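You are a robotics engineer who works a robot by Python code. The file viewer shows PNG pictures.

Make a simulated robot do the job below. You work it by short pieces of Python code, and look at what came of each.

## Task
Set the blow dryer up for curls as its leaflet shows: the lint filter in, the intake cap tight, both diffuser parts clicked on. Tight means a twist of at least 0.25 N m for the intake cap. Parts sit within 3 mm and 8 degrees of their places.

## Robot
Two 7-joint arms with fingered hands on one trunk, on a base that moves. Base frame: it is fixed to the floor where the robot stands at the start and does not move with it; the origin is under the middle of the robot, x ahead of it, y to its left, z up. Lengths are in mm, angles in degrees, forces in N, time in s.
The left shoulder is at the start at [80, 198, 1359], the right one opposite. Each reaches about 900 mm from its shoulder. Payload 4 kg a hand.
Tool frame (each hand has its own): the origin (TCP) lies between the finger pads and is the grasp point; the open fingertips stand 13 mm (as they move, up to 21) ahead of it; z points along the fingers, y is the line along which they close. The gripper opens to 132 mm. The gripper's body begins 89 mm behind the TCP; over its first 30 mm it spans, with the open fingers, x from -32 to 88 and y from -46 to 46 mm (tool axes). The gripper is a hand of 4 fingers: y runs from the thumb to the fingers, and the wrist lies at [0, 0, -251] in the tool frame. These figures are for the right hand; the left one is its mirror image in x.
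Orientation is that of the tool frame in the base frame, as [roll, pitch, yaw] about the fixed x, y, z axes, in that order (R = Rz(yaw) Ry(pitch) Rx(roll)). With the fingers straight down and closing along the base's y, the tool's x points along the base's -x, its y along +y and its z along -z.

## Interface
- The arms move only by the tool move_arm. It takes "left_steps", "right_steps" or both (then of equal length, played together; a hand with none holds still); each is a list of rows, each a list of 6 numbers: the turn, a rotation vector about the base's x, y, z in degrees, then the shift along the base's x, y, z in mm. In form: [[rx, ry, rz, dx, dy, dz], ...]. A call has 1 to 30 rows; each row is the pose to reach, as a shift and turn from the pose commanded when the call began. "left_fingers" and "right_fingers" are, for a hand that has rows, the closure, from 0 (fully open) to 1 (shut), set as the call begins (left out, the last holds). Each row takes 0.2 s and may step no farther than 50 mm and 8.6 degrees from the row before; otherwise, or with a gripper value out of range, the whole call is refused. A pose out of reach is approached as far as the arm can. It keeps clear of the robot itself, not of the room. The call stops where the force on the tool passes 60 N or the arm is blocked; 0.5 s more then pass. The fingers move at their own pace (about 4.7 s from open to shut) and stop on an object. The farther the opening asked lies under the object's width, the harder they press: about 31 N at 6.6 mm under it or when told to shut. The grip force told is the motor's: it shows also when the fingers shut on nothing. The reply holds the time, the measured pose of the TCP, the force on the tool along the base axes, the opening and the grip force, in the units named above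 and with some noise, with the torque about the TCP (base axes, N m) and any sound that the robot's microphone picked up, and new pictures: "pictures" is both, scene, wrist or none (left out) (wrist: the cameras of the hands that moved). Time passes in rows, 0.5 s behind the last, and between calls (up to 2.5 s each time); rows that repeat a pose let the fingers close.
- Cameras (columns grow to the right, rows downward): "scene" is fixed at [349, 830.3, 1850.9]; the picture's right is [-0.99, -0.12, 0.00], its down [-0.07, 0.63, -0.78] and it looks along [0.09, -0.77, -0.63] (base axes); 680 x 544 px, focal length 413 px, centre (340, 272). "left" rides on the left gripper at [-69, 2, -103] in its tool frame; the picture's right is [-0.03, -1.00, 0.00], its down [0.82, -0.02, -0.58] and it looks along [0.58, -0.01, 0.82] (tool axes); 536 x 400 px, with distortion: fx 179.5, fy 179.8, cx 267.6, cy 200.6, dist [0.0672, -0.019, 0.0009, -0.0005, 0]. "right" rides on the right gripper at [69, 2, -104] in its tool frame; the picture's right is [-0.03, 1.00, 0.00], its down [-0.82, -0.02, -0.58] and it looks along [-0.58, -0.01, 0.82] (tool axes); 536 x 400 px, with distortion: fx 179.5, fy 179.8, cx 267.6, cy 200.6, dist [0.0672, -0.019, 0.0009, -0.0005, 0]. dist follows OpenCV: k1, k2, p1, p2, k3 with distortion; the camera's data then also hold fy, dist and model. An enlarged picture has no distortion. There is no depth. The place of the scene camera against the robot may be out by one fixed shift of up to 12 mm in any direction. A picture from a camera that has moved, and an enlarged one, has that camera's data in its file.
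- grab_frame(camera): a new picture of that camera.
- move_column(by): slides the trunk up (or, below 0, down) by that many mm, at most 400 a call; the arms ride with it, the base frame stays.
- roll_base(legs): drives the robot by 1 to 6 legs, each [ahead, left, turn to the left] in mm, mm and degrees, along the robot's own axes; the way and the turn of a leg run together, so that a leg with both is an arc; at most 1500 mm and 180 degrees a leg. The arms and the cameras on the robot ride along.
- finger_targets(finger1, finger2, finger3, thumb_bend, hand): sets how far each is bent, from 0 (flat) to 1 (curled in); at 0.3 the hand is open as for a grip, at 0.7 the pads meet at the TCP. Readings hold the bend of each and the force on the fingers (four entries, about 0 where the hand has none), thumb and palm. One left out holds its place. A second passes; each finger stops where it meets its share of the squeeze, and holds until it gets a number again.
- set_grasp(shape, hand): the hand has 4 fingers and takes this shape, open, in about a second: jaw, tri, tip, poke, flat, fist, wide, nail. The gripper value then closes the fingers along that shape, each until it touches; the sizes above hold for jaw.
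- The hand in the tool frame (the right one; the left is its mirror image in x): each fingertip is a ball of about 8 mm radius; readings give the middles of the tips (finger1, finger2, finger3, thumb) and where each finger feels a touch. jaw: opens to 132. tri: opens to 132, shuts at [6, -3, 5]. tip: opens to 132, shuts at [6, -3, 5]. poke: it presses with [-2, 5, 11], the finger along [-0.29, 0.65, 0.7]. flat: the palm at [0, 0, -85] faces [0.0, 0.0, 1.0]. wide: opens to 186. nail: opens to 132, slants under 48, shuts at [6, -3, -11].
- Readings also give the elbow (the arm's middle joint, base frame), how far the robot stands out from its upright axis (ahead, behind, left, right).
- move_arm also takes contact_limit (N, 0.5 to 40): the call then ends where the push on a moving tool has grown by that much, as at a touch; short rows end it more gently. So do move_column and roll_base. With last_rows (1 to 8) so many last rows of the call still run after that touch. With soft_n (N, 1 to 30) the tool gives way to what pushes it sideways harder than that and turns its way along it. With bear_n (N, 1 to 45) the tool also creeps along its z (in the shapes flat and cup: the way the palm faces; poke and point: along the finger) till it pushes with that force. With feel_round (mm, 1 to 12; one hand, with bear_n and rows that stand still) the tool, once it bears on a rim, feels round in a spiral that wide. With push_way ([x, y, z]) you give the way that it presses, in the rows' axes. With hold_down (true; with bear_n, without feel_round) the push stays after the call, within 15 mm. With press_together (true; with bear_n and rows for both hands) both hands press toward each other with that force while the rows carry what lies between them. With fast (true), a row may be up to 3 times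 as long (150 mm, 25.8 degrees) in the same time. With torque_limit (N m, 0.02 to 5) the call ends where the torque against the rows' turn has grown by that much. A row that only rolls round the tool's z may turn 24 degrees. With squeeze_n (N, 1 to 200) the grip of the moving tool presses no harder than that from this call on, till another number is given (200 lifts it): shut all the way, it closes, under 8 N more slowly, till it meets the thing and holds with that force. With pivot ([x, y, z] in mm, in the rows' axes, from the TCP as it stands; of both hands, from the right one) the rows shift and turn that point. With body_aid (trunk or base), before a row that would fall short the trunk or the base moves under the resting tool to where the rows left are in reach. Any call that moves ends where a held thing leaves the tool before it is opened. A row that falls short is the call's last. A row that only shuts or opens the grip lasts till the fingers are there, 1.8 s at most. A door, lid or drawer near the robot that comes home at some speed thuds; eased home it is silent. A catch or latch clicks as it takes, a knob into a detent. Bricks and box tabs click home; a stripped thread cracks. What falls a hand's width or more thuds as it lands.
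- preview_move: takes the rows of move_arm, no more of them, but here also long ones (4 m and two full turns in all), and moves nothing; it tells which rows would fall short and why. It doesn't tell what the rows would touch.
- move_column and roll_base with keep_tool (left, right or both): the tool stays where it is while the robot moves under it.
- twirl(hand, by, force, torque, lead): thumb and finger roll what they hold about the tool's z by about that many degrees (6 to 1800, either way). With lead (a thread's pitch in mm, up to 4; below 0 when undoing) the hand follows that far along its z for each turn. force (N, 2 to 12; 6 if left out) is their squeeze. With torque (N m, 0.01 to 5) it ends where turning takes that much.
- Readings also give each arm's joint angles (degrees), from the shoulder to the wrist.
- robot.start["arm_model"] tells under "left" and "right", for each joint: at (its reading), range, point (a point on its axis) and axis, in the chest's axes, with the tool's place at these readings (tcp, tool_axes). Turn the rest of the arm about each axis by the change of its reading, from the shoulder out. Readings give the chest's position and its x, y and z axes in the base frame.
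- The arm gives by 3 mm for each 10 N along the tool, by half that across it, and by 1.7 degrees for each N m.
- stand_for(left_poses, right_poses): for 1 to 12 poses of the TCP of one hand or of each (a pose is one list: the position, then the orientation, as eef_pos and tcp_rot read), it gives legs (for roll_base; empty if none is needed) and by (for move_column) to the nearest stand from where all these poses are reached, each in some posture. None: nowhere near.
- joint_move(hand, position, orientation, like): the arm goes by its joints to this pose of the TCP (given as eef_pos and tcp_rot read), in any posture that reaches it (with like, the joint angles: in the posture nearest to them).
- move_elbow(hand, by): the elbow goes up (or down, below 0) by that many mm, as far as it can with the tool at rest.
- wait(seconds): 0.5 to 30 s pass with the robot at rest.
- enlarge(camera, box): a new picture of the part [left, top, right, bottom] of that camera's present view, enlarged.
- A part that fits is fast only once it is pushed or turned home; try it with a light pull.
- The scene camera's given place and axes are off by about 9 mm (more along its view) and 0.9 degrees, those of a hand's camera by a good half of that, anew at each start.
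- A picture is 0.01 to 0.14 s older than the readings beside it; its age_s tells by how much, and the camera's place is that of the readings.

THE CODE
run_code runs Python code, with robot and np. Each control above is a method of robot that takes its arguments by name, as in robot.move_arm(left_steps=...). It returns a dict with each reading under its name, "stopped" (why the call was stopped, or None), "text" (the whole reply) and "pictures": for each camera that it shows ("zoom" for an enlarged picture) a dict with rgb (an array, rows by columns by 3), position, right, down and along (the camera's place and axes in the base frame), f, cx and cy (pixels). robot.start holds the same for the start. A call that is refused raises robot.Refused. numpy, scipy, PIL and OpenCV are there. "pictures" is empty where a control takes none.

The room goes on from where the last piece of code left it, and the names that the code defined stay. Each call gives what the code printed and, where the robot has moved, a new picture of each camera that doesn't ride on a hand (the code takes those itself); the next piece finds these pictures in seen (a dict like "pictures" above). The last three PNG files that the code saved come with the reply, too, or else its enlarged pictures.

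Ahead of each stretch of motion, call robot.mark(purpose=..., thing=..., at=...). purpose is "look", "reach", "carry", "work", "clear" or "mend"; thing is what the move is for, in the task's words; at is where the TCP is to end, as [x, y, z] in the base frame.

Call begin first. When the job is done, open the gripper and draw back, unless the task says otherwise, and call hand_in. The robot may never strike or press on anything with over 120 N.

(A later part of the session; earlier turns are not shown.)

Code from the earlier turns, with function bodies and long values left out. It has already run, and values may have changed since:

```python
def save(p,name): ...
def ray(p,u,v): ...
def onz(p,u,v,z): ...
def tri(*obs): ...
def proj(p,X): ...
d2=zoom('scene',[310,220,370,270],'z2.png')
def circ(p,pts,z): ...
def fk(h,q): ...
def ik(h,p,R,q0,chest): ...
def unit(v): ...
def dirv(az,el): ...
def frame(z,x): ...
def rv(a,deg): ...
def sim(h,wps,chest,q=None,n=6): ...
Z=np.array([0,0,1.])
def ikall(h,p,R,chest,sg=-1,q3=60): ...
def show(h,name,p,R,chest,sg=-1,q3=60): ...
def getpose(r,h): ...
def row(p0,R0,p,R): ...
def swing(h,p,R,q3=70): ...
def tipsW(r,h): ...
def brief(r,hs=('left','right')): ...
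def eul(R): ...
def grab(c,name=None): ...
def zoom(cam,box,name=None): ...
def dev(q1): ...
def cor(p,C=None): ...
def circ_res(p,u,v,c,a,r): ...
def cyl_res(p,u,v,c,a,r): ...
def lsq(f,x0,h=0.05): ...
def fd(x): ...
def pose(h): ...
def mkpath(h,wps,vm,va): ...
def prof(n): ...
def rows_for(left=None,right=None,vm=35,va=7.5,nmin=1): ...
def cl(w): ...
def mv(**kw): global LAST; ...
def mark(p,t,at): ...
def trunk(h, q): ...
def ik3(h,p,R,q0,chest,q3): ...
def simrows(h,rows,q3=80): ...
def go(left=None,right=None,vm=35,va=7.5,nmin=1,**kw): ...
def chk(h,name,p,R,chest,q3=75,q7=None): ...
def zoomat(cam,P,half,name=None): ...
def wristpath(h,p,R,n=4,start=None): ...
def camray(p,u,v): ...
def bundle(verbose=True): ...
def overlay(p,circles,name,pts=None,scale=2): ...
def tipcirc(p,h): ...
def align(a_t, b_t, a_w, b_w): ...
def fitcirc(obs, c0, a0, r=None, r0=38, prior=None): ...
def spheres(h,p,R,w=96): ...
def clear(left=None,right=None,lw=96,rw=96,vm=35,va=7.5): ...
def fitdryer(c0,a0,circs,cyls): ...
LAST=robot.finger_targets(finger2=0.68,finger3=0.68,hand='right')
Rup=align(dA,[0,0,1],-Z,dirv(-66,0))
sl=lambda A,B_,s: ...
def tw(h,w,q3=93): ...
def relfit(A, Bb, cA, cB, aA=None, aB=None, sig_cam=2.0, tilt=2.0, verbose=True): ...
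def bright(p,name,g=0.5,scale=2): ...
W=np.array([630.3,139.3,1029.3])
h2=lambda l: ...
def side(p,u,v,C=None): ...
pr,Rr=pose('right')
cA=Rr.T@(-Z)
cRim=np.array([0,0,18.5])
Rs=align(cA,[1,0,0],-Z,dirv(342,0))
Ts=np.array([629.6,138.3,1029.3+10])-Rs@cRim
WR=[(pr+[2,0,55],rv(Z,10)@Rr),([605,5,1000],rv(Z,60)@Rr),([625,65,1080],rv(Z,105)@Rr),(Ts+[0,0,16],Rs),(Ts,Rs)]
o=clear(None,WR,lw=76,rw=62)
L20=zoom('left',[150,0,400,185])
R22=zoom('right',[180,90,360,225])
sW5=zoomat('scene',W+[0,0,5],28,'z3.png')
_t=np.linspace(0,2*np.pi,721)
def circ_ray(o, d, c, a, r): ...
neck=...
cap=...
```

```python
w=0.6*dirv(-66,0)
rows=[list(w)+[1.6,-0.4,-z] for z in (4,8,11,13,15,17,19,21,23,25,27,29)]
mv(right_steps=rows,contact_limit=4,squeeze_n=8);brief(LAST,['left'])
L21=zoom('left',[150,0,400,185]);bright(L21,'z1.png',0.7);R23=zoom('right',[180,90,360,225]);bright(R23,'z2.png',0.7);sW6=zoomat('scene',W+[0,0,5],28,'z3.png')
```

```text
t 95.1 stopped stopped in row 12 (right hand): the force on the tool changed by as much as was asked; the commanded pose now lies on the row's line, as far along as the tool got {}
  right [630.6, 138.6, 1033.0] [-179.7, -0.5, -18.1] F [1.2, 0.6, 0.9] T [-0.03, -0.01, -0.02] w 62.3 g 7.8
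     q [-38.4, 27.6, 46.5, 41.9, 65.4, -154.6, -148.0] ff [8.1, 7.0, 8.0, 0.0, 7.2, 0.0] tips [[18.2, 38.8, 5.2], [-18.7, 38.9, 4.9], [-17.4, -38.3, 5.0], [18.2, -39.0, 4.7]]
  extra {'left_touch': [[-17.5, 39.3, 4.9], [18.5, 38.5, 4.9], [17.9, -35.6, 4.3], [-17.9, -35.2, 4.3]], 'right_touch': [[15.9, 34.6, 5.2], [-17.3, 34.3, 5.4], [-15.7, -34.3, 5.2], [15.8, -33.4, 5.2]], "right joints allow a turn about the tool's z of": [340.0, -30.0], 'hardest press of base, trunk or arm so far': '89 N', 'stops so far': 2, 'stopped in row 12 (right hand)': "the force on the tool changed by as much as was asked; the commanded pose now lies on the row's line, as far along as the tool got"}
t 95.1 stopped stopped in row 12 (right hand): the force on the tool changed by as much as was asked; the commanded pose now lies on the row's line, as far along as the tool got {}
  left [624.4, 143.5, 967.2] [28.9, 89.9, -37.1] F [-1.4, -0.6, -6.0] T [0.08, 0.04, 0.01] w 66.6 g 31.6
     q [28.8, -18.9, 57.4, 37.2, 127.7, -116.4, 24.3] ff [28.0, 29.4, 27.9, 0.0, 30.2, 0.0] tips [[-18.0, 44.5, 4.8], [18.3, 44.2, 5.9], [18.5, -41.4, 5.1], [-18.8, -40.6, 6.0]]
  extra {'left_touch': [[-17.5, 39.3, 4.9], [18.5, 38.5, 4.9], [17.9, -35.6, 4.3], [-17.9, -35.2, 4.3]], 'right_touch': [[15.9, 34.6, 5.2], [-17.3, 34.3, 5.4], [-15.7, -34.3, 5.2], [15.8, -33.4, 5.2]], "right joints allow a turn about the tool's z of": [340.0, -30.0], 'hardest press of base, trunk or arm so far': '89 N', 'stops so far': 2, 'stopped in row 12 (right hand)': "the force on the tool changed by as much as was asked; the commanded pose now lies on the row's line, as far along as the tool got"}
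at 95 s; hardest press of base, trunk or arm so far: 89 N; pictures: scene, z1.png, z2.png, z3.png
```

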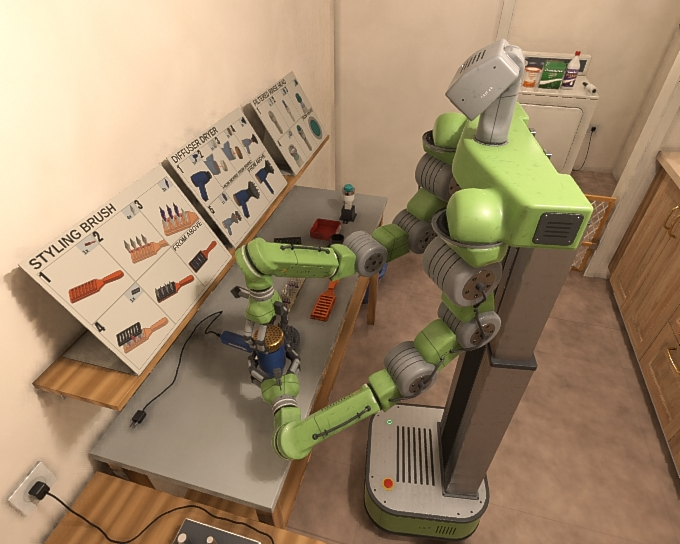

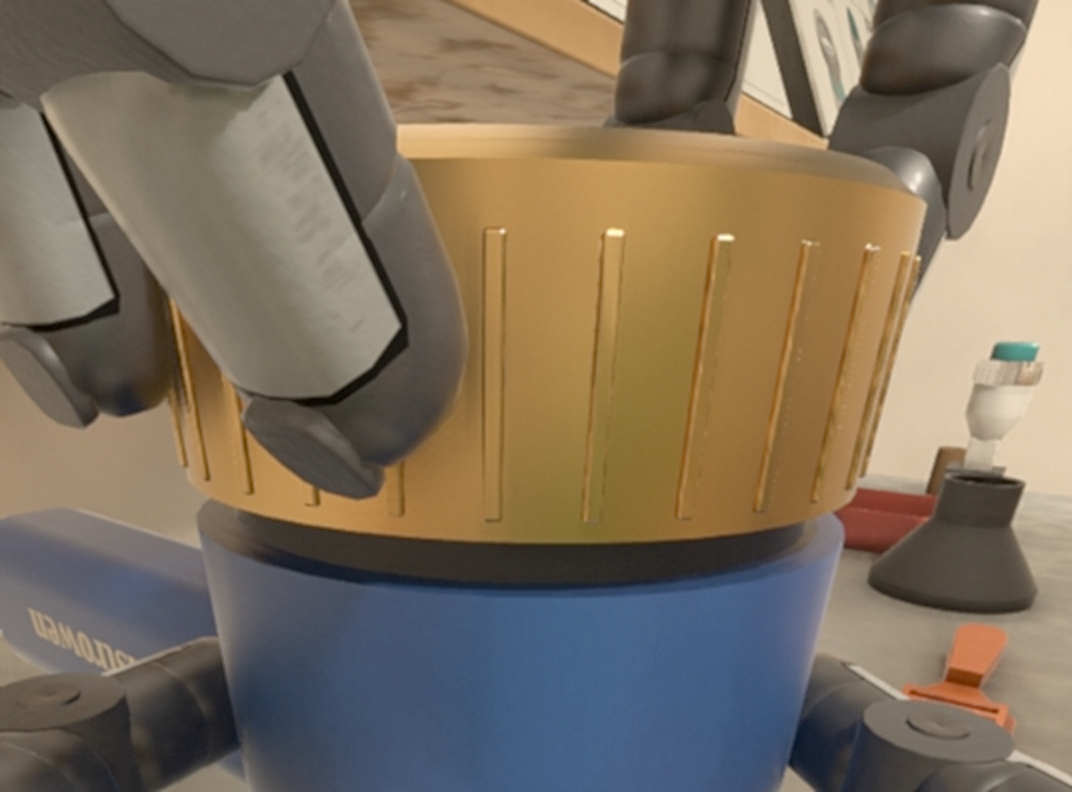

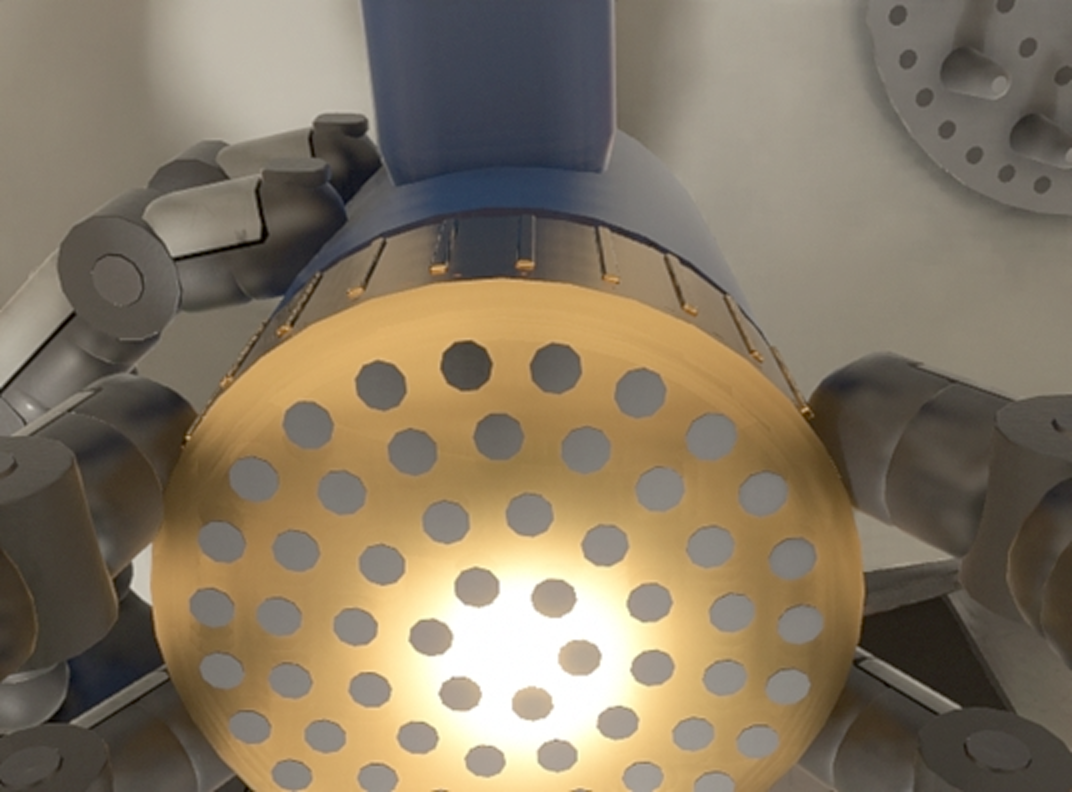

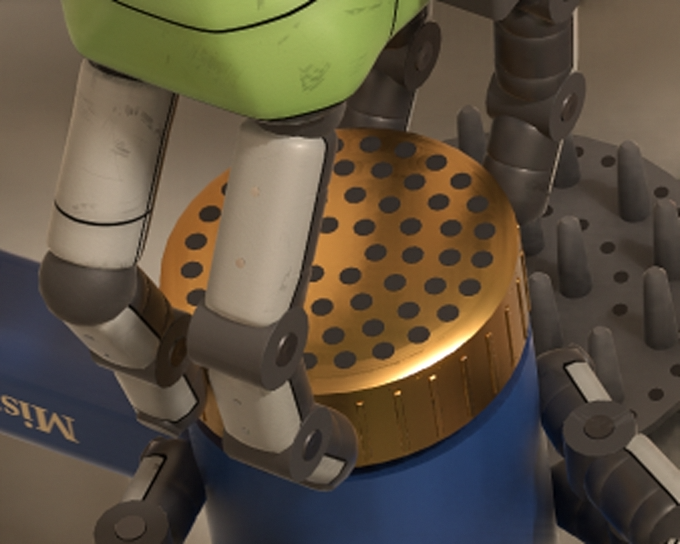

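```python
pr,Rr=pose('right');axs=Rr@cA;print(np.degrees(axs),np.degrees(Rr[:,2]))
mark('work','intake cap',pr-[0,0,3])
ang=np.cumsum([4,8,12]+[14]*12+[10,6])
try: mv(right_steps=[list(axs*t)+[0.3,0.2,0] for t in ang],bear_n=5,torque_limit=0.18)
except robot.Refused as e: print(e)
brief(LAST,['left'])
L21=zoom('left',[150,0,400,185]);bright(L21,'z1.png',0.7);R23=zoom('right',[180,90,360,225]);bright(R23,'z2.png',0.7,1)
```

```text
[ -0.1   0.3 -57.3] [  0.6   0.1 -57.3]
t 99.0 stopped None {}
  right [630.8, 138.9, 1030.4] [-179.8, -1.1, 134.3] F [-2.4, -1.5, 4.8] T [-0.06, 0.05, 0.08] w 62.4 g 8.4
     q [-37.7, 27.7, 72.2, 0.9, 45.6, -126.0, 38.0] ff [7.6, 7.1, 8.3, 0.0, 8.1, 0.1] tips [[18.2, 38.8, 5.2], [-18.7, 38.9, 4.9], [-18.4, -40.0, 5.2], [17.9, -40.5, 5.3]]
  extra {'left_touch': [[-17.9, 39.0, 5.5], [17.9, 38.4, 5.7], [18.5, -35.5, 3.4], [-17.1, -36.2, 3.5]], 'right_touch': [[16.5, 34.1, 5.0], [-17.4, 33.8, 5.5], [-15.7, -34.9, 5.3], [15.8, -33.5, 5.4]], "right joints allow a turn about the tool's z of": [130.0, -240.0], 'hardest press of base, trunk or arm so far': '89 N', 'stops so far': 2}
t 99.0 stopped None {}
  left [624.7, 144.8, 965.2] [-113.0, 89.8, -179.2] F [1.5, 0.1, -7.9] T [0.05, 0.18, -0.03] w 66.5 g 31.0
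     q [28.8, -18.9, 57.4, 37.1, 127.6, -116.5, 24.5] ff [28.6, 30.3, 27.8, 0.0, 29.4, 0.0] tips [[-18.0, 44.5, 4.8], [18.3, 44.2, 5.9], [18.5, -41.4, 5.1], [-18.2, -40.7, 5.5]]
  extra {'left_touch': [[-17.9, 39.0, 5.5], [17.9, 38.4, 5.7], [18.5, -35.5, 3.4], [-17.1, -36.2, 3.5]], 'right_touch': [[16.5, 34.1, 5.0], [-17.4, 33.8, 5.5], [-15.7, -34.9, 5.3], [15.8, -33.5, 5.4]], "right joints allow a turn about the tool's z of": [130.0, -240.0], 'hardest press of base, trunk or arm so far': '89 N', 'stops so far': 2}
at 99 s; hardest press of base, trunk or arm so far: 89 N; pictures: scene, z1.png, z2.png
```

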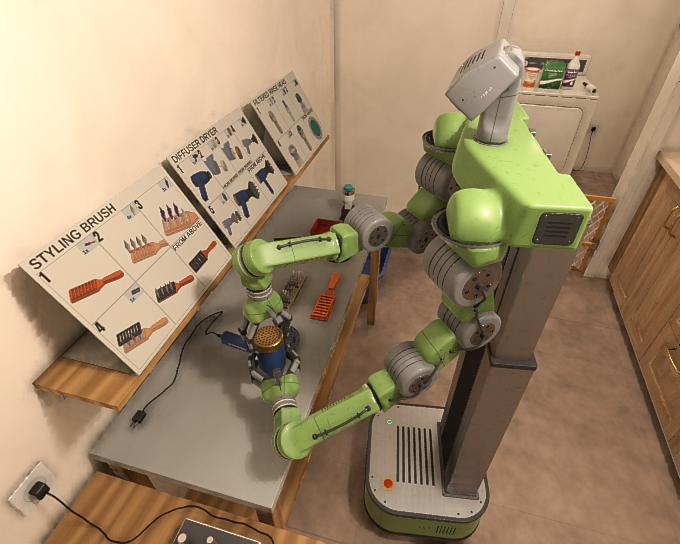

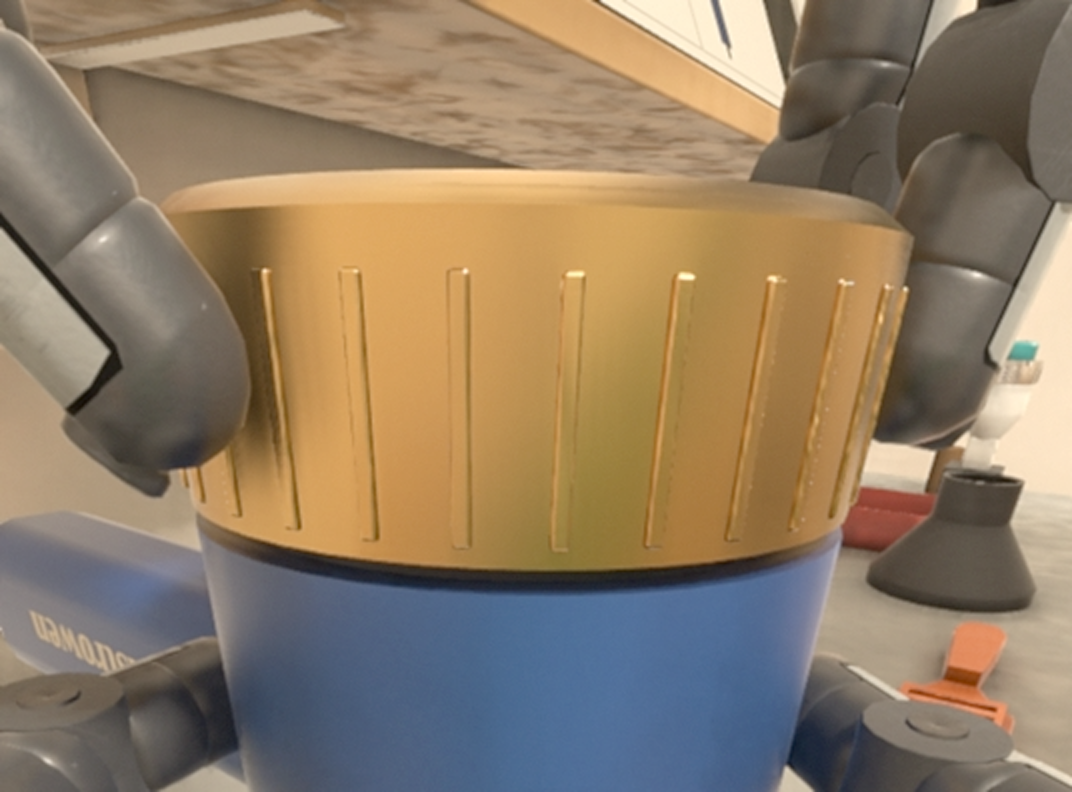

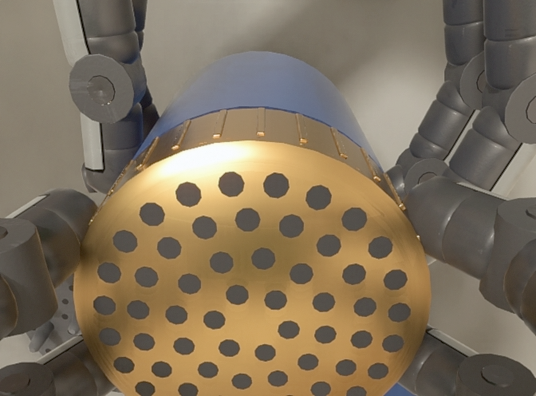

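```python
pr,Rr=pose('right');axs=Rr@cA
ang=np.linspace(0,126,31)[1:]
mv(right_steps=[list(axs*t)+[-0.5,-0.3,0] for t in ang],bear_n=4,torque_limit=0.33)
brief(LAST,['left'])
L21=zoom('left',[150,0,400,185]);bright(L21,'z1.png',0.7);R23=zoom('right',[180,90,360,225]);bright(R23,'z2.png',0.7,1)
```

```text
t 105.5 stopped None {}
  right [630.4, 139.0, 1029.8] [-179.8, -0.3, 8.0] F [-0.7, -0.3, 2.1] T [0.01, -0.01, 0.11] w 62.4 g 7.9
     q [-38.3, 26.7, 73.1, 1.1, 44.0, -125.3, 164.2] ff [8.5, 6.8, 8.1, 0.0, 6.4, 0.1] tips [[18.2, 38.8, 5.2], [-18.7, 38.9, 4.9], [-17.4, -39.1, 5.3], [18.1, -39.0, 4.6]]
  extra {'left_touch': [[-17.3, 39.1, 5.1], [18.9, 38.5, 4.7], [17.6, -36.1, 3.6], [-17.8, -36.2, 3.8]], 'right_touch': [[16.1, 34.5, 4.7], [-16.7, 33.9, 5.3], [-16.8, -34.0, 4.6], [15.7, -34.4, 5.4]], "right joints allow a turn about the tool's z of": [0.0, -360.0], 'hardest press of base, trunk or arm so far': '89 N', 'stops so far': 2}
t 105.5 stopped None {}
  left [624.6, 145.0, 965.6] [-75.4, 89.7, -141.6] F [0.2, 0.9, -8.0] T [-0.01, 0.17, -0.1] w 66.5 g 30.7
     q [28.9, -18.8, 57.4, 37.0, 127.8, -116.6, 24.5] ff [28.6, 29.8, 27.9, 0.0, 29.3, 0.0] tips [[-18.0, 44.5, 4.8], [18.3, 44.2, 5.9], [18.5, -41.4, 5.1], [-18.2, -40.7, 5.5]]
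  extra {'left_touch': [[-17.3, 39.1, 5.1], [18.9, 38.5, 4.7], [17.6, -36.1, 3.6], [-17.8, -36.2, 3.8]], 'right_touch': [[16.1, 34.5, 4.7], [-16.7, 33.9, 5.3], [-16.8, -34.0, 4.6], [15.7, -34.4, 5.4]], "right joints allow a turn about the tool's z of": [0.0, -360.0], 'hardest press of base, trunk or arm so far': '89 N', 'stops so far': 2}
at 105 s; hardest press of base, trunk or arm so far: 89 N; pictures: scene, z1.png, z2.png
```

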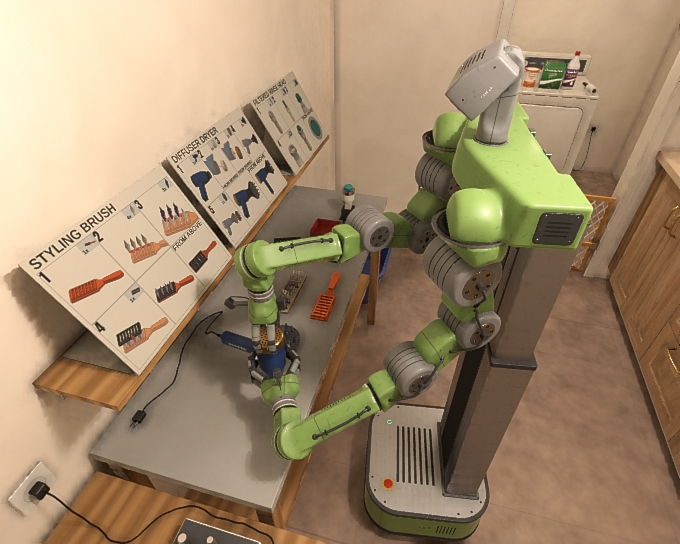

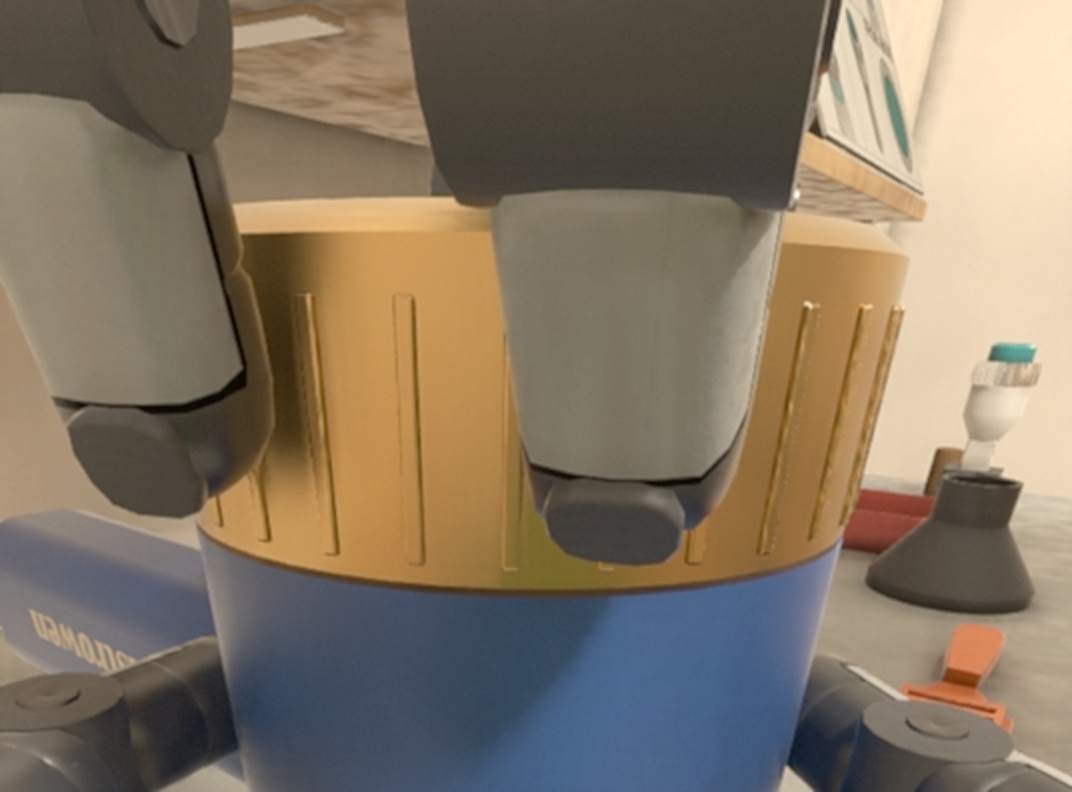

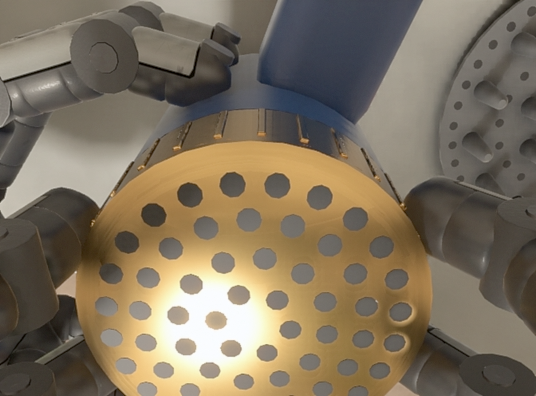

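```python
pr,Rr=pose('right');axs=unit(-Z+np.array([-0.004,0.006,0]))
mv(right_steps=[[0,0,0,0,0,1.5]]*2+[list(-axs*t)+[0,0,2.5] for t in (6,20,40,60,76,86,90)],right_fingers=cl(78))
mv(right_steps=[[0]*6]*2,right_fingers=1.0,squeeze_n=9)
R23=zoom('right',[180,90,360,225]);bright(R23,'z3.png',0.7,1)
mv(right_steps=[list(axs*t)+[0,0,0] for t in np.linspace(0,66,31)[1:]],bear_n=3,torque_limit=0.38)
brief(LAST,['left'])
L21=zoom('left',[150,0,400,185]);bright(L21,'z1.png',0.7);R23=zoom('right',[180,90,360,225]);bright(R23,'z2.png',0.7,1)
```

```text
t 107.8 stopped None {}
  right [629.1, 138.6, 1031.6] [-179.9, -0.9, 98.1] F [0.1, 0.3, 0.3] T [0.0, -0.01, 0.01] w 77.7 g 0.2
     q [-37.8, 24.5, 63.0, 21.3, 53.9, -138.7, 82.9] ff [0.0, 0.0, 0.1, 0.0, 0.0, 0.0] tips [[17.4, 46.7, 4.6], [-18.5, 46.5, 5.4], [-17.6, -46.5, 4.9], [17.3, -47.7, 4.5]]
  extra {'left_touch': [[-17.8, 38.6, 5.7], [18.1, 38.9, 4.9], [18.0, -36.0, 4.0], [-18.5, -36.3, 4.8]], "right joints allow a turn about the tool's z of": [90.0, -270.0], 'hardest press of base, trunk or arm so far': '89 N', 'stops so far': 2}
t 109.5 stopped None {}
  right [629.1, 138.5, 1031.2] [-179.8, -0.9, 98.0] F [-0.5, 0.0, -0.3] T [-0.02, 0.04, 0.02] w 62.0 g 8.9
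     q [-37.8, 24.6, 62.9, 21.2, 53.9, -138.7, 83.0] ff [8.4, 7.8, 7.9, 0.1, 8.0, 0.0] tips [[17.7, 38.6, 4.8], [-17.9, 38.5, 4.7], [-18.1, -39.1, 4.4], [19.2, -39.1, 5.5]]
  extra {'left_mean force': [-0.1, -0.18, -4.35], 'left_touch': [[-17.5, 38.7, 5.1], [17.9, 39.8, 5.1], [18.5, -35.8, 4.0], [-17.7, -35.5, 4.0]], 'right_mean force': [0.23, -0.03, 0.01], 'right_touch': [[16.8, 34.3, 5.1], [-17.4, 34.5, 4.7], [-15.8, -33.8, 5.0], [16.4, -33.7, 4.5]], "right joints allow a turn about the tool's z of": [90.0, -270.0], 'hardest press of base, trunk or arm so far': '89 N', 'stops so far': 2}
t 113.8 stopped stopped in row 11 (right hand): the torque grew by the amount asked; the commanded pose is now the measured one {}
  right [630.2, 139.2, 1030.0] [-179.8, -0.7, 77.5] F [0.5, -0.5, 0.0] T [0.01, 0.08, 0.07] w 62.3 g 9.3
     q [-37.9, 24.5, 66.2, 16.1, 51.1, -135.0, 100.8] ff [8.3, 8.1, 8.8, 0.0, 7.7, 0.0] tips [[17.7, 38.6, 4.8], [-17.9, 38.5, 4.7], [-18.1, -39.1, 4.4], [17.6, -37.9, 5.1]]
  extra {'left_touch': [[-17.9, 38.9, 4.8], [17.8, 39.8, 5.7], [18.2, -35.9, 3.8], [-17.6, -35.8, 3.7]], 'right_touch': [[16.7, 34.8, 5.0], [-16.3, 33.8, 5.4], [-17.3, -34.1, 4.6], [16.3, -33.7, 4.9]], "right joints allow a turn about the tool's z of": [70.0, -290.0], 'hardest press of base, trunk or arm so far': '89 N', 'stops so far': 2, 'stopped in row 11 (right hand)': 'the torque grew by the amount asked; the commanded pose is now the measured one'}
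t 113.8 stopped stopped in row 11 (right hand): the torque grew by the amount asked; the commanded pose is now the measured one {}
  left [625.6, 144.6, 965.9] [-98.0, 89.7, -165.1] F [-0.1, 0.2, -5.5] T [0.04, 0.05, -0.09] w 66.5 g 30.9
     q [28.8, -18.8, 60.1, 33.8, 128.0, -117.7, 24.6] ff [28.2, 29.5, 27.8, 0.1, 29.7, 0.0] tips [[-18.0, 44.5, 4.8], [18.3, 44.2, 5.9], [18.5, -41.4, 5.1], [-18.2, -40.7, 5.5]]
  extra {'left_touch': [[-17.9, 38.9, 4.8], [17.8, 39.8, 5.7], [18.2, -35.9, 3.8], [-17.6, -35.8, 3.7]], 'right_touch': [[16.7, 34.8, 5.0], [-16.3, 33.8, 5.4], [-17.3, -34.1, 4.6], [16.3, -33.7, 4.9]], "right joints allow a turn about the tool's z of": [70.0, -290.0], 'hardest press of base, trunk or arm so far': '89 N', 'stops so far': 2, 'stopped in row 11 (right hand)': 'the torque grew by the amount asked; the commanded pose is now the measured one'}
at 114 s; hardest press of base, trunk or arm so far: 89 N; pictures: scene, z3.png, z1.png, z2.png
```

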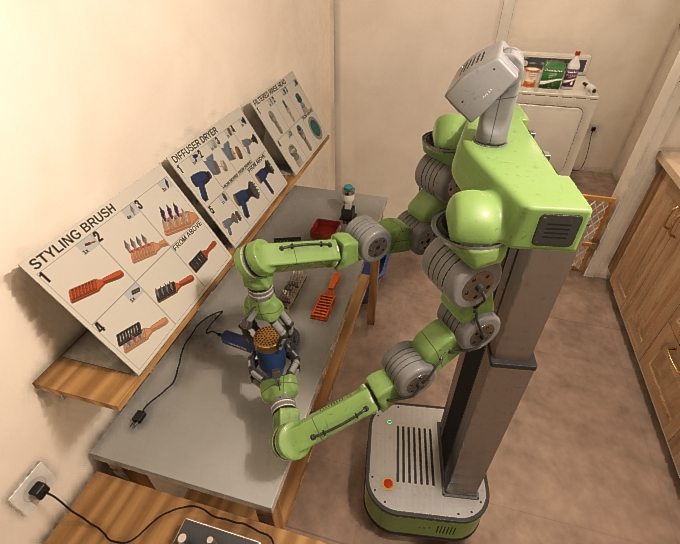

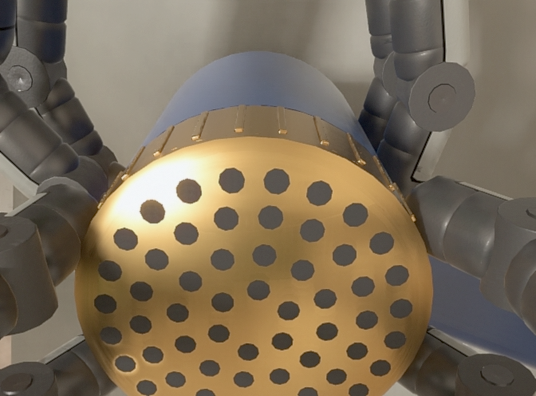

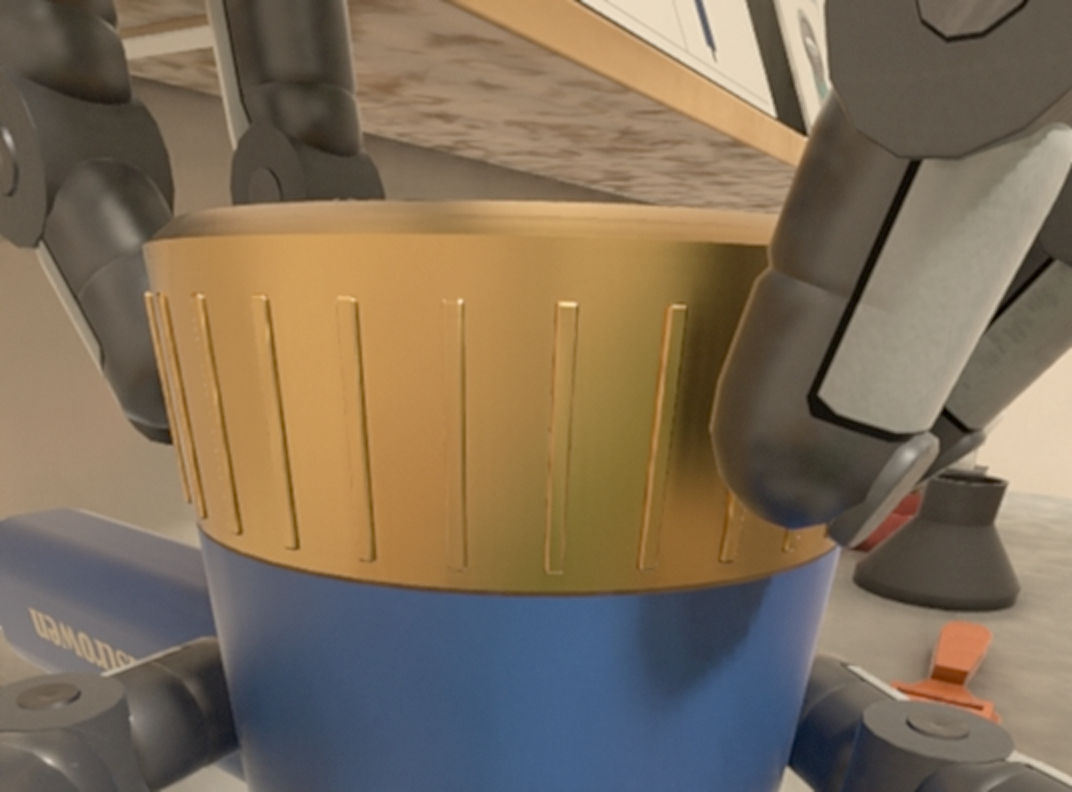

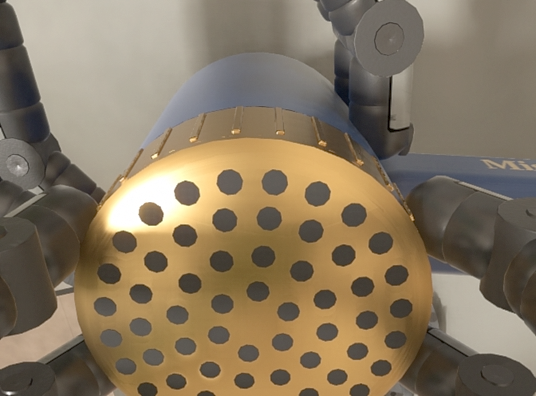

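```python
mv(right_steps=[list(axs*t)+[0,0,0] for t in (0.8,1.6,2.2,2.2,2.2)],torque_limit=0.55);brief(LAST,['left'])
L22=zoom('left',[150,0,400,185]);bright(L22,'z1.png',0.7)
```

```text
t 115.7 stopped None {}
  right [629.8, 138.8, 1029.1] [-179.8, -0.8, 75.6] F [1.2, -0.4, 1.8] T [-0.05, 0.0, 0.41] w 62.4 g 8.9
     q [-38.0, 24.2, 66.8, 15.8, 50.7, -134.6, 102.7] ff [8.6, 7.4, 9.0, 0.1, 7.6, 0.0] tips [[18.3, 38.2, 6.3], [-17.9, 38.5, 4.7], [-18.1, -39.1, 4.4], [17.8, -40.2, 5.2]]
  extra {'left_mean force': [-0.19, 0.43, -5.53], 'left_touch': [[-18.0, 39.0, 5.1], [18.1, 39.0, 4.5], [18.2, -36.1, 4.2], [-18.2, -35.9, 3.4]], 'right_mean force': [0.56, -0.69, 1.06], 'right_touch': [[16.7, 34.3, 5.3], [-15.9, 33.9, 5.1], [-17.9, -33.7, 5.4], [16.4, -34.3, 4.3]], "right joints allow a turn about the tool's z of": [70.0, -300.0], 'hardest press of base, trunk or arm so far': '89 N', 'stops so far': 2}
t 115.7 stopped None {}
  left [625.1, 144.3, 966.0] [-94.9, 89.7, -162.4] F [0.1, 0.5, -5.6] T [0.01, 0.08, -0.39] w 66.5 g 30.5
     q [28.8, -18.5, 59.9, 33.5, 128.2, -118.2, 24.9] ff [28.0, 29.3, 27.7, 0.1, 29.7, 0.1] tips [[-18.0, 44.5, 4.8], [18.3, 44.2, 5.9], [18.5, -41.4, 5.1], [-18.2, -40.7, 5.5]]
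  extra {'left_mean force': [-0.19, 0.43, -5.53], 'left_touch': [[-18.0, 39.0, 5.1], [18.1, 39.0, 4.5], [18.2, -36.1, 4.2], [-18.2, -35.9, 3.4]], 'right_mean force': [0.56, -0.69, 1.06], 'right_touch': [[16.7, 34.3, 5.3], [-15.9, 33.9, 5.1], [-17.9, -33.7, 5.4], [16.4, -34.3, 4.3]], "right joints allow a turn about the tool's z of": [70.0, -300.0], 'hardest press of base, trunk or arm so far': '89 N', 'stops so far': 2}
at 116 s; hardest press of base, trunk or arm so far: 89 N; pictures: scene, z1.png
```

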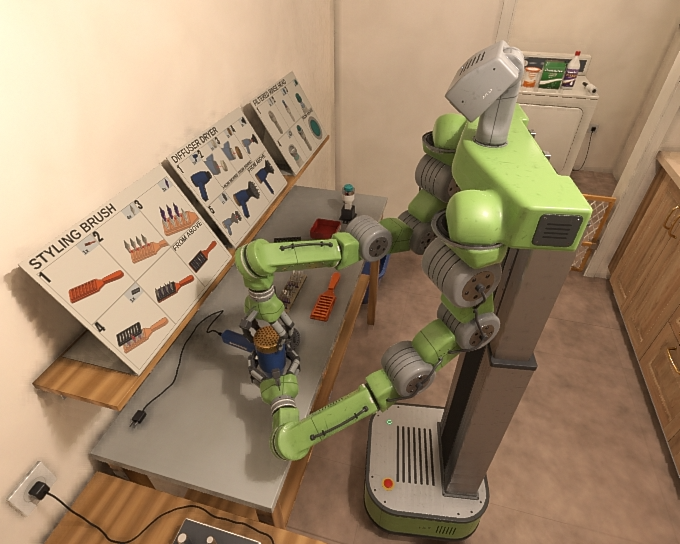

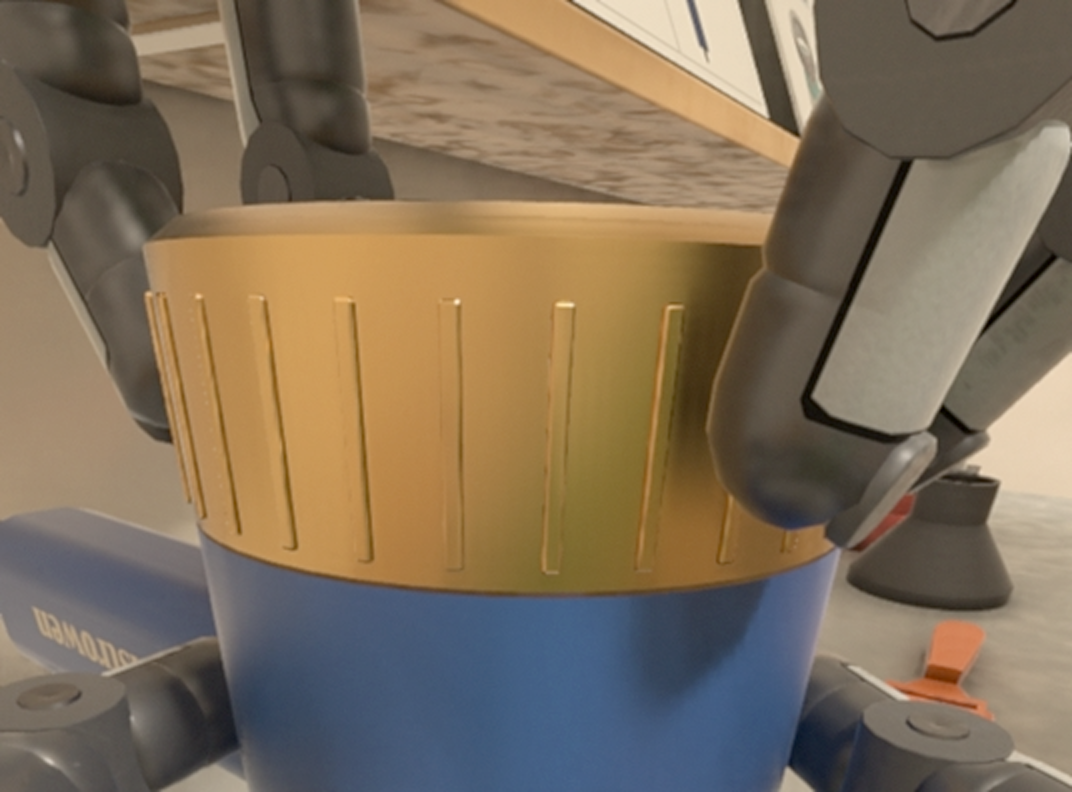

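```python
q=cor(d2);print(circ(q,[(152,385),(200,440),(310,468),(420,443),(474,390)],851)[:2])
for z in (927,930,933): print(z,circ(q,[(236,192),(312,147),(388,190),(312,235),(260,160),(365,222)],z)[:2])
cone0=np.r_[circ(q,[(152,385),(200,440),(310,468),(420,443),(474,390)],851)[0],930]
mark('clear','intake cap',pose('right')[0])
mv(right_steps=[[0]*6]*2,right_fingers=cl(78))
pr,Rr=pose('right');pl,Rl=pose('left');Rk=frame(-Z,dirv(160,0))
WR=[(pr+[0,0,36],Rr),([625,20,1050],frame(-Z,dirv(90,0))),([605,-200,1000],frame(-Z,dirv(120,0))),([550,-430,990],frame(-Z,dirv(152,0))),(cone0+[0,0,38],Rk)]
WL=[(pl+[0,0,2],Rl),(pl+[0,15,5],Rl),([645,290,1050],Rup)]
o=clear(None,WR,lw=76,rw=78)
```

```text
(array([ 522.7, -478. ]), np.float64(120.0))
927 (array([ 523.2, -480.9]), np.float64(54.4))
930 (array([ 522.7, -476.6]), np.float64(54.2))
933 (array([ 522.1, -472.3]), np.float64(54.1))
t 117.4 stopped None {}
  right [630.3, 139.0, 1028.7] [-179.8, -0.8, 74.8] F [0.1, 0.3, 0.9] T [0.02, 0.05, -0.02] w 77.9 g 0.0
     q [-37.9, 24.3, 66.7, 15.6, 50.6, -134.4, 103.2] ff [0.0, 0.0, 0.0, 0.0, 0.0, 0.0] tips [[17.7, 47.3, 6.3], [-17.5, 47.5, 4.6], [-17.9, -47.6, 5.4], [19.2, -46.6, 5.7]]
  extra {'left_mean force': [-0.37, 0.32, -4.66], 'left_touch': [[-18.6, 39.2, 4.9], [17.5, 38.7, 5.4], [18.6, -36.5, 4.7], [-18.1, -36.8, 4.4]], 'right_mean force': [0.35, 0.0, 0.12], "right joints allow a turn about the tool's z of": [70.0, -300.0], 'hardest press of base, trunk or arm so far': '89 N', 'stops so far': 2}
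hands [ 37.  49.  58.  54.  71.  98. 128. 160. 177. 197. 222. 251. 283. 316. 347. 378. 409. 440. 470. 498. 517. 526.]
shelf [100. 100.  98.  94.  90.  87.  84.  82.  80.  78.  77.  76.  75.  76.  78.  80.  84.  89.  95. 104. 112. 116.]
table [46. 46. 46. 46. 46. 46. 46. 46. 46. 46. 46. 46. 46. 46. 46. 46. 46. 46. 46. 46. 46. 46.]
right_steps (46.7, array([  42.,  -17.,   93.,   29.,   49., -132.,  -63.]), np.float64(0.0))
at 117 s; hardest press of base, trunk or arm so far: 89 N; pictures: scene
```

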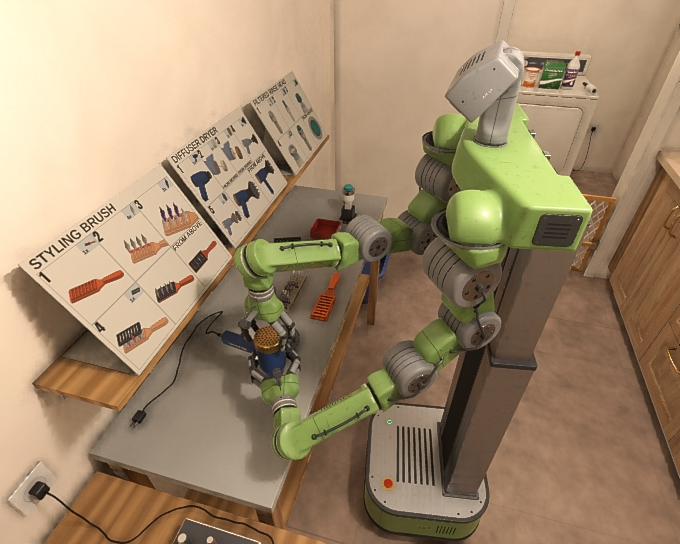

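```python
mark('reach','diffuser cone',cone0+[0,0,-8])
go(right=WR,rw=70,hold=1)
R24=zoom('right',[150,70,390,250]);bright(R24,'z1.png',0.6)
```

```text
right_steps trunk 46.7 [  42.  -17.   93.   29.   49. -132.  -63.] 0.0
rows 23
t 123.3 stopped None {}
  right [524.4, -479.5, 967.9] [179.9, -0.4, 159.9] F [0.2, 0.9, 0.0] T [-0.05, -0.02, 0.01] w 70.4 g 0.0
     q [41.0, -12.6, 78.6, 46.0, 59.0, -146.6, -52.0] ff [0.0, 0.1, 0.1, 0.1, 0.0, 0.0] tips [[17.7, 43.6, 6.1], [-17.8, 42.8, 4.8], [-17.8, -42.8, 5.6], [19.0, -42.4, 5.7]]
  extra {'left_touch': [[-18.0, 39.2, 5.1], [17.2, 38.9, 4.9], [18.2, -36.7, 3.4], [-17.8, -36.2, 4.0]], "right joints allow a turn about the tool's z of": [230.0, -130.0], 'hardest press of base, trunk or arm so far': '89 N', 'stops so far': 2}
at 123 s; hardest press of base, trunk or arm so far: 89 N; pictures: scene, z1.png
```

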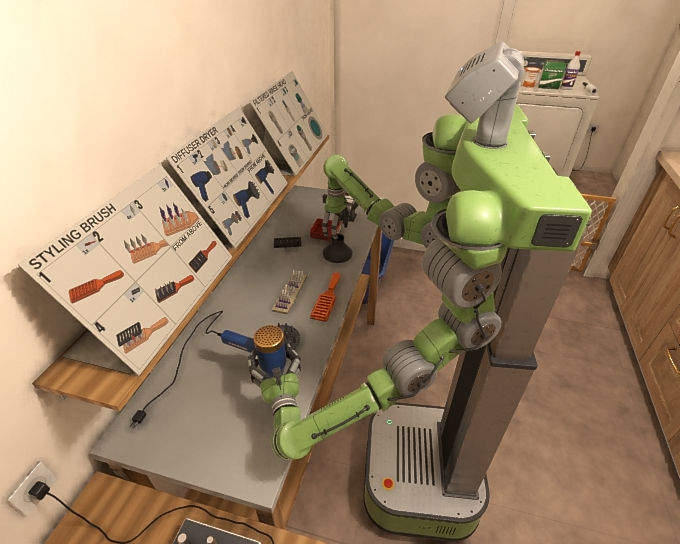

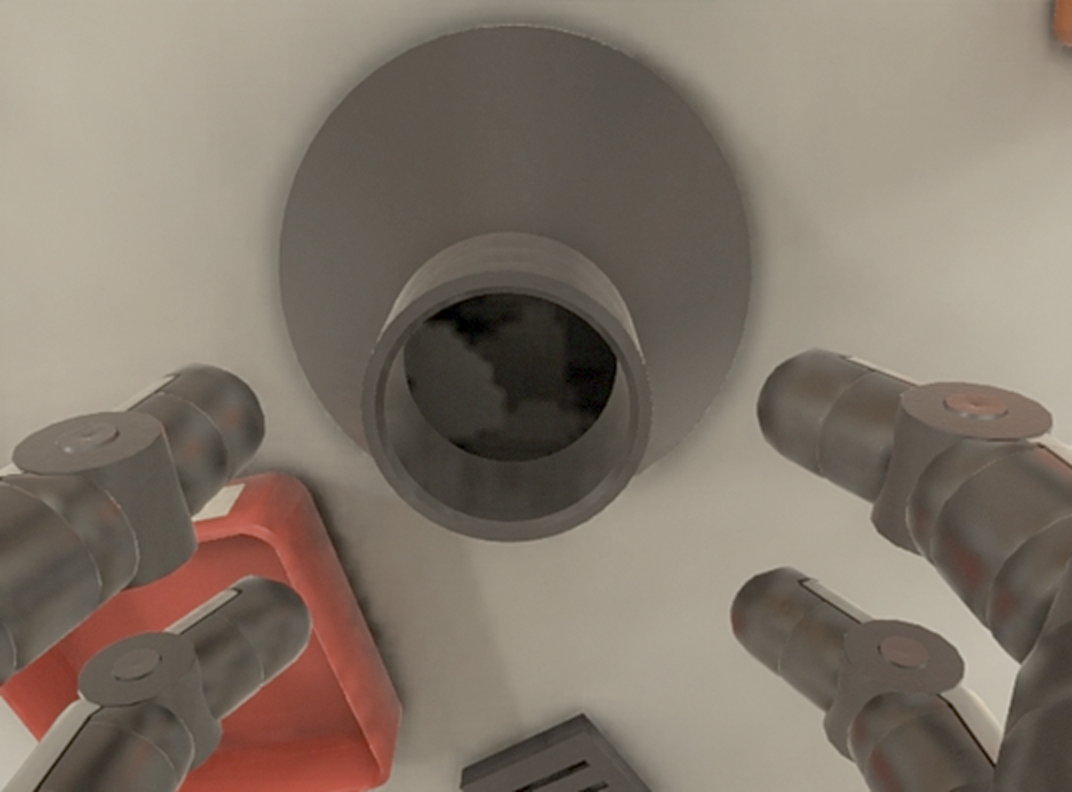

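```python
o1=(R24,h2([(362,405),(400,315),(505,271),(610,315),(651,405),(612,500),(510,541),(405,503)]),0,27.2)
o2=(R24,h2([(279,265),(345,97),(515,26),(685,100),(751,265),(700,420),(330,425)]),69,60)
c_,a_,e=fitcirc([o1,o2],cone0,-Z,prior=0.2);print(c_,e)
c1_,_,e=fitcirc([o1],cone0,-Z,prior=0.2);print(c1_,e)
assert np.linalg.norm(c_-cone0)<6
T=np.r_[c_[:2],922.];go(right=[(T,Rk)],vm=18,hold=1)
mv(right_steps=[[0]*6]*2,right_fingers=1.0,squeeze_n=12)
R25=zoom('right',[150,70,390,250]);bright(R25,'z1.png',0.6,1)
```

```text
[ 520.7 -481.5  930.1] [-0.4 -0.5 -0.1 -0.2 -0.2 -0.4 -0.5 -0.1 -0.4  0.1  0.2  0.4  0.1  0.   1.2  0.1  0.3]
[ 521.3 -481.8  928.4] [-0.1 -0.2  0.2 -0.   0.  -0.1 -0.1  0.3  0.   0. ]
right_steps trunk 61.5 [  42.  -19.   93.   23.   41. -120.  -71.] 0.0
rows 4
t 124.6 stopped None {}
  right [520.8, -478.2, 921.8] [179.9, 0.0, 160.0] F [0.1, 0.0, 0.2] T [0.01, 0.03, -0.01] w 70.4 g 0.0
     q [41.6, -13.0, 69.7, 51.3, 52.8, -138.0, -59.0] ff [0.1, 0.1, 0.1, 0.0, 0.1, 0.0] tips [[17.7, 43.6, 6.1], [-17.8, 42.8, 4.8], [-17.8, -42.8, 5.6], [19.0, -42.4, 5.7]]
  extra {'left_touch': [[-18.2, 38.9, 5.7], [17.4, 39.4, 5.0], [18.1, -35.5, 4.1], [-18.2, -35.5, 4.2]], "right joints allow a turn about the tool's z of": [240.0, -130.0], 'hardest press of base, trunk or arm so far': '89 N', 'stops so far': 2}
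t 126.9 stopped None {}
  right [520.7, -478.3, 921.6] [179.9, 0.0, 160.0] F [-0.5, 1.0, 0.9] T [0.02, -0.03, -0.01] w 37.3 g 12.1
     q [41.6, -13.0, 69.7, 51.3, 52.8, -138.0, -59.0] ff [11.2, 9.9, 10.5, 0.0, 9.5, 0.1] tips [[17.8, 25.0, 5.4], [-18.0, 26.9, 3.5], [-18.1, -26.7, 5.4], [18.6, -25.8, 4.4]]
  extra {'left_mean force': [0.1, -0.13, -4.66], 'left_touch': [[-17.8, 38.8, 4.7], [18.2, 39.1, 4.9], [18.5, -35.6, 4.3], [-17.7, -36.4, 4.0]], 'right_mean force': [-0.16, -0.08, -0.04], 'right_touch': [[16.6, 20.0, 3.9], [-15.0, 21.2, 4.0], [-16.1, -22.9, 5.1], [16.6, -21.5, 4.1]], "right joints allow a turn about the tool's z of": [240.0, -130.0], 'hardest press of base, trunk or arm so far': '89 N', 'stops so far': 2}
at 127 s; hardest press of base, trunk or arm so far: 89 N; pictures: scene, z1.png
```

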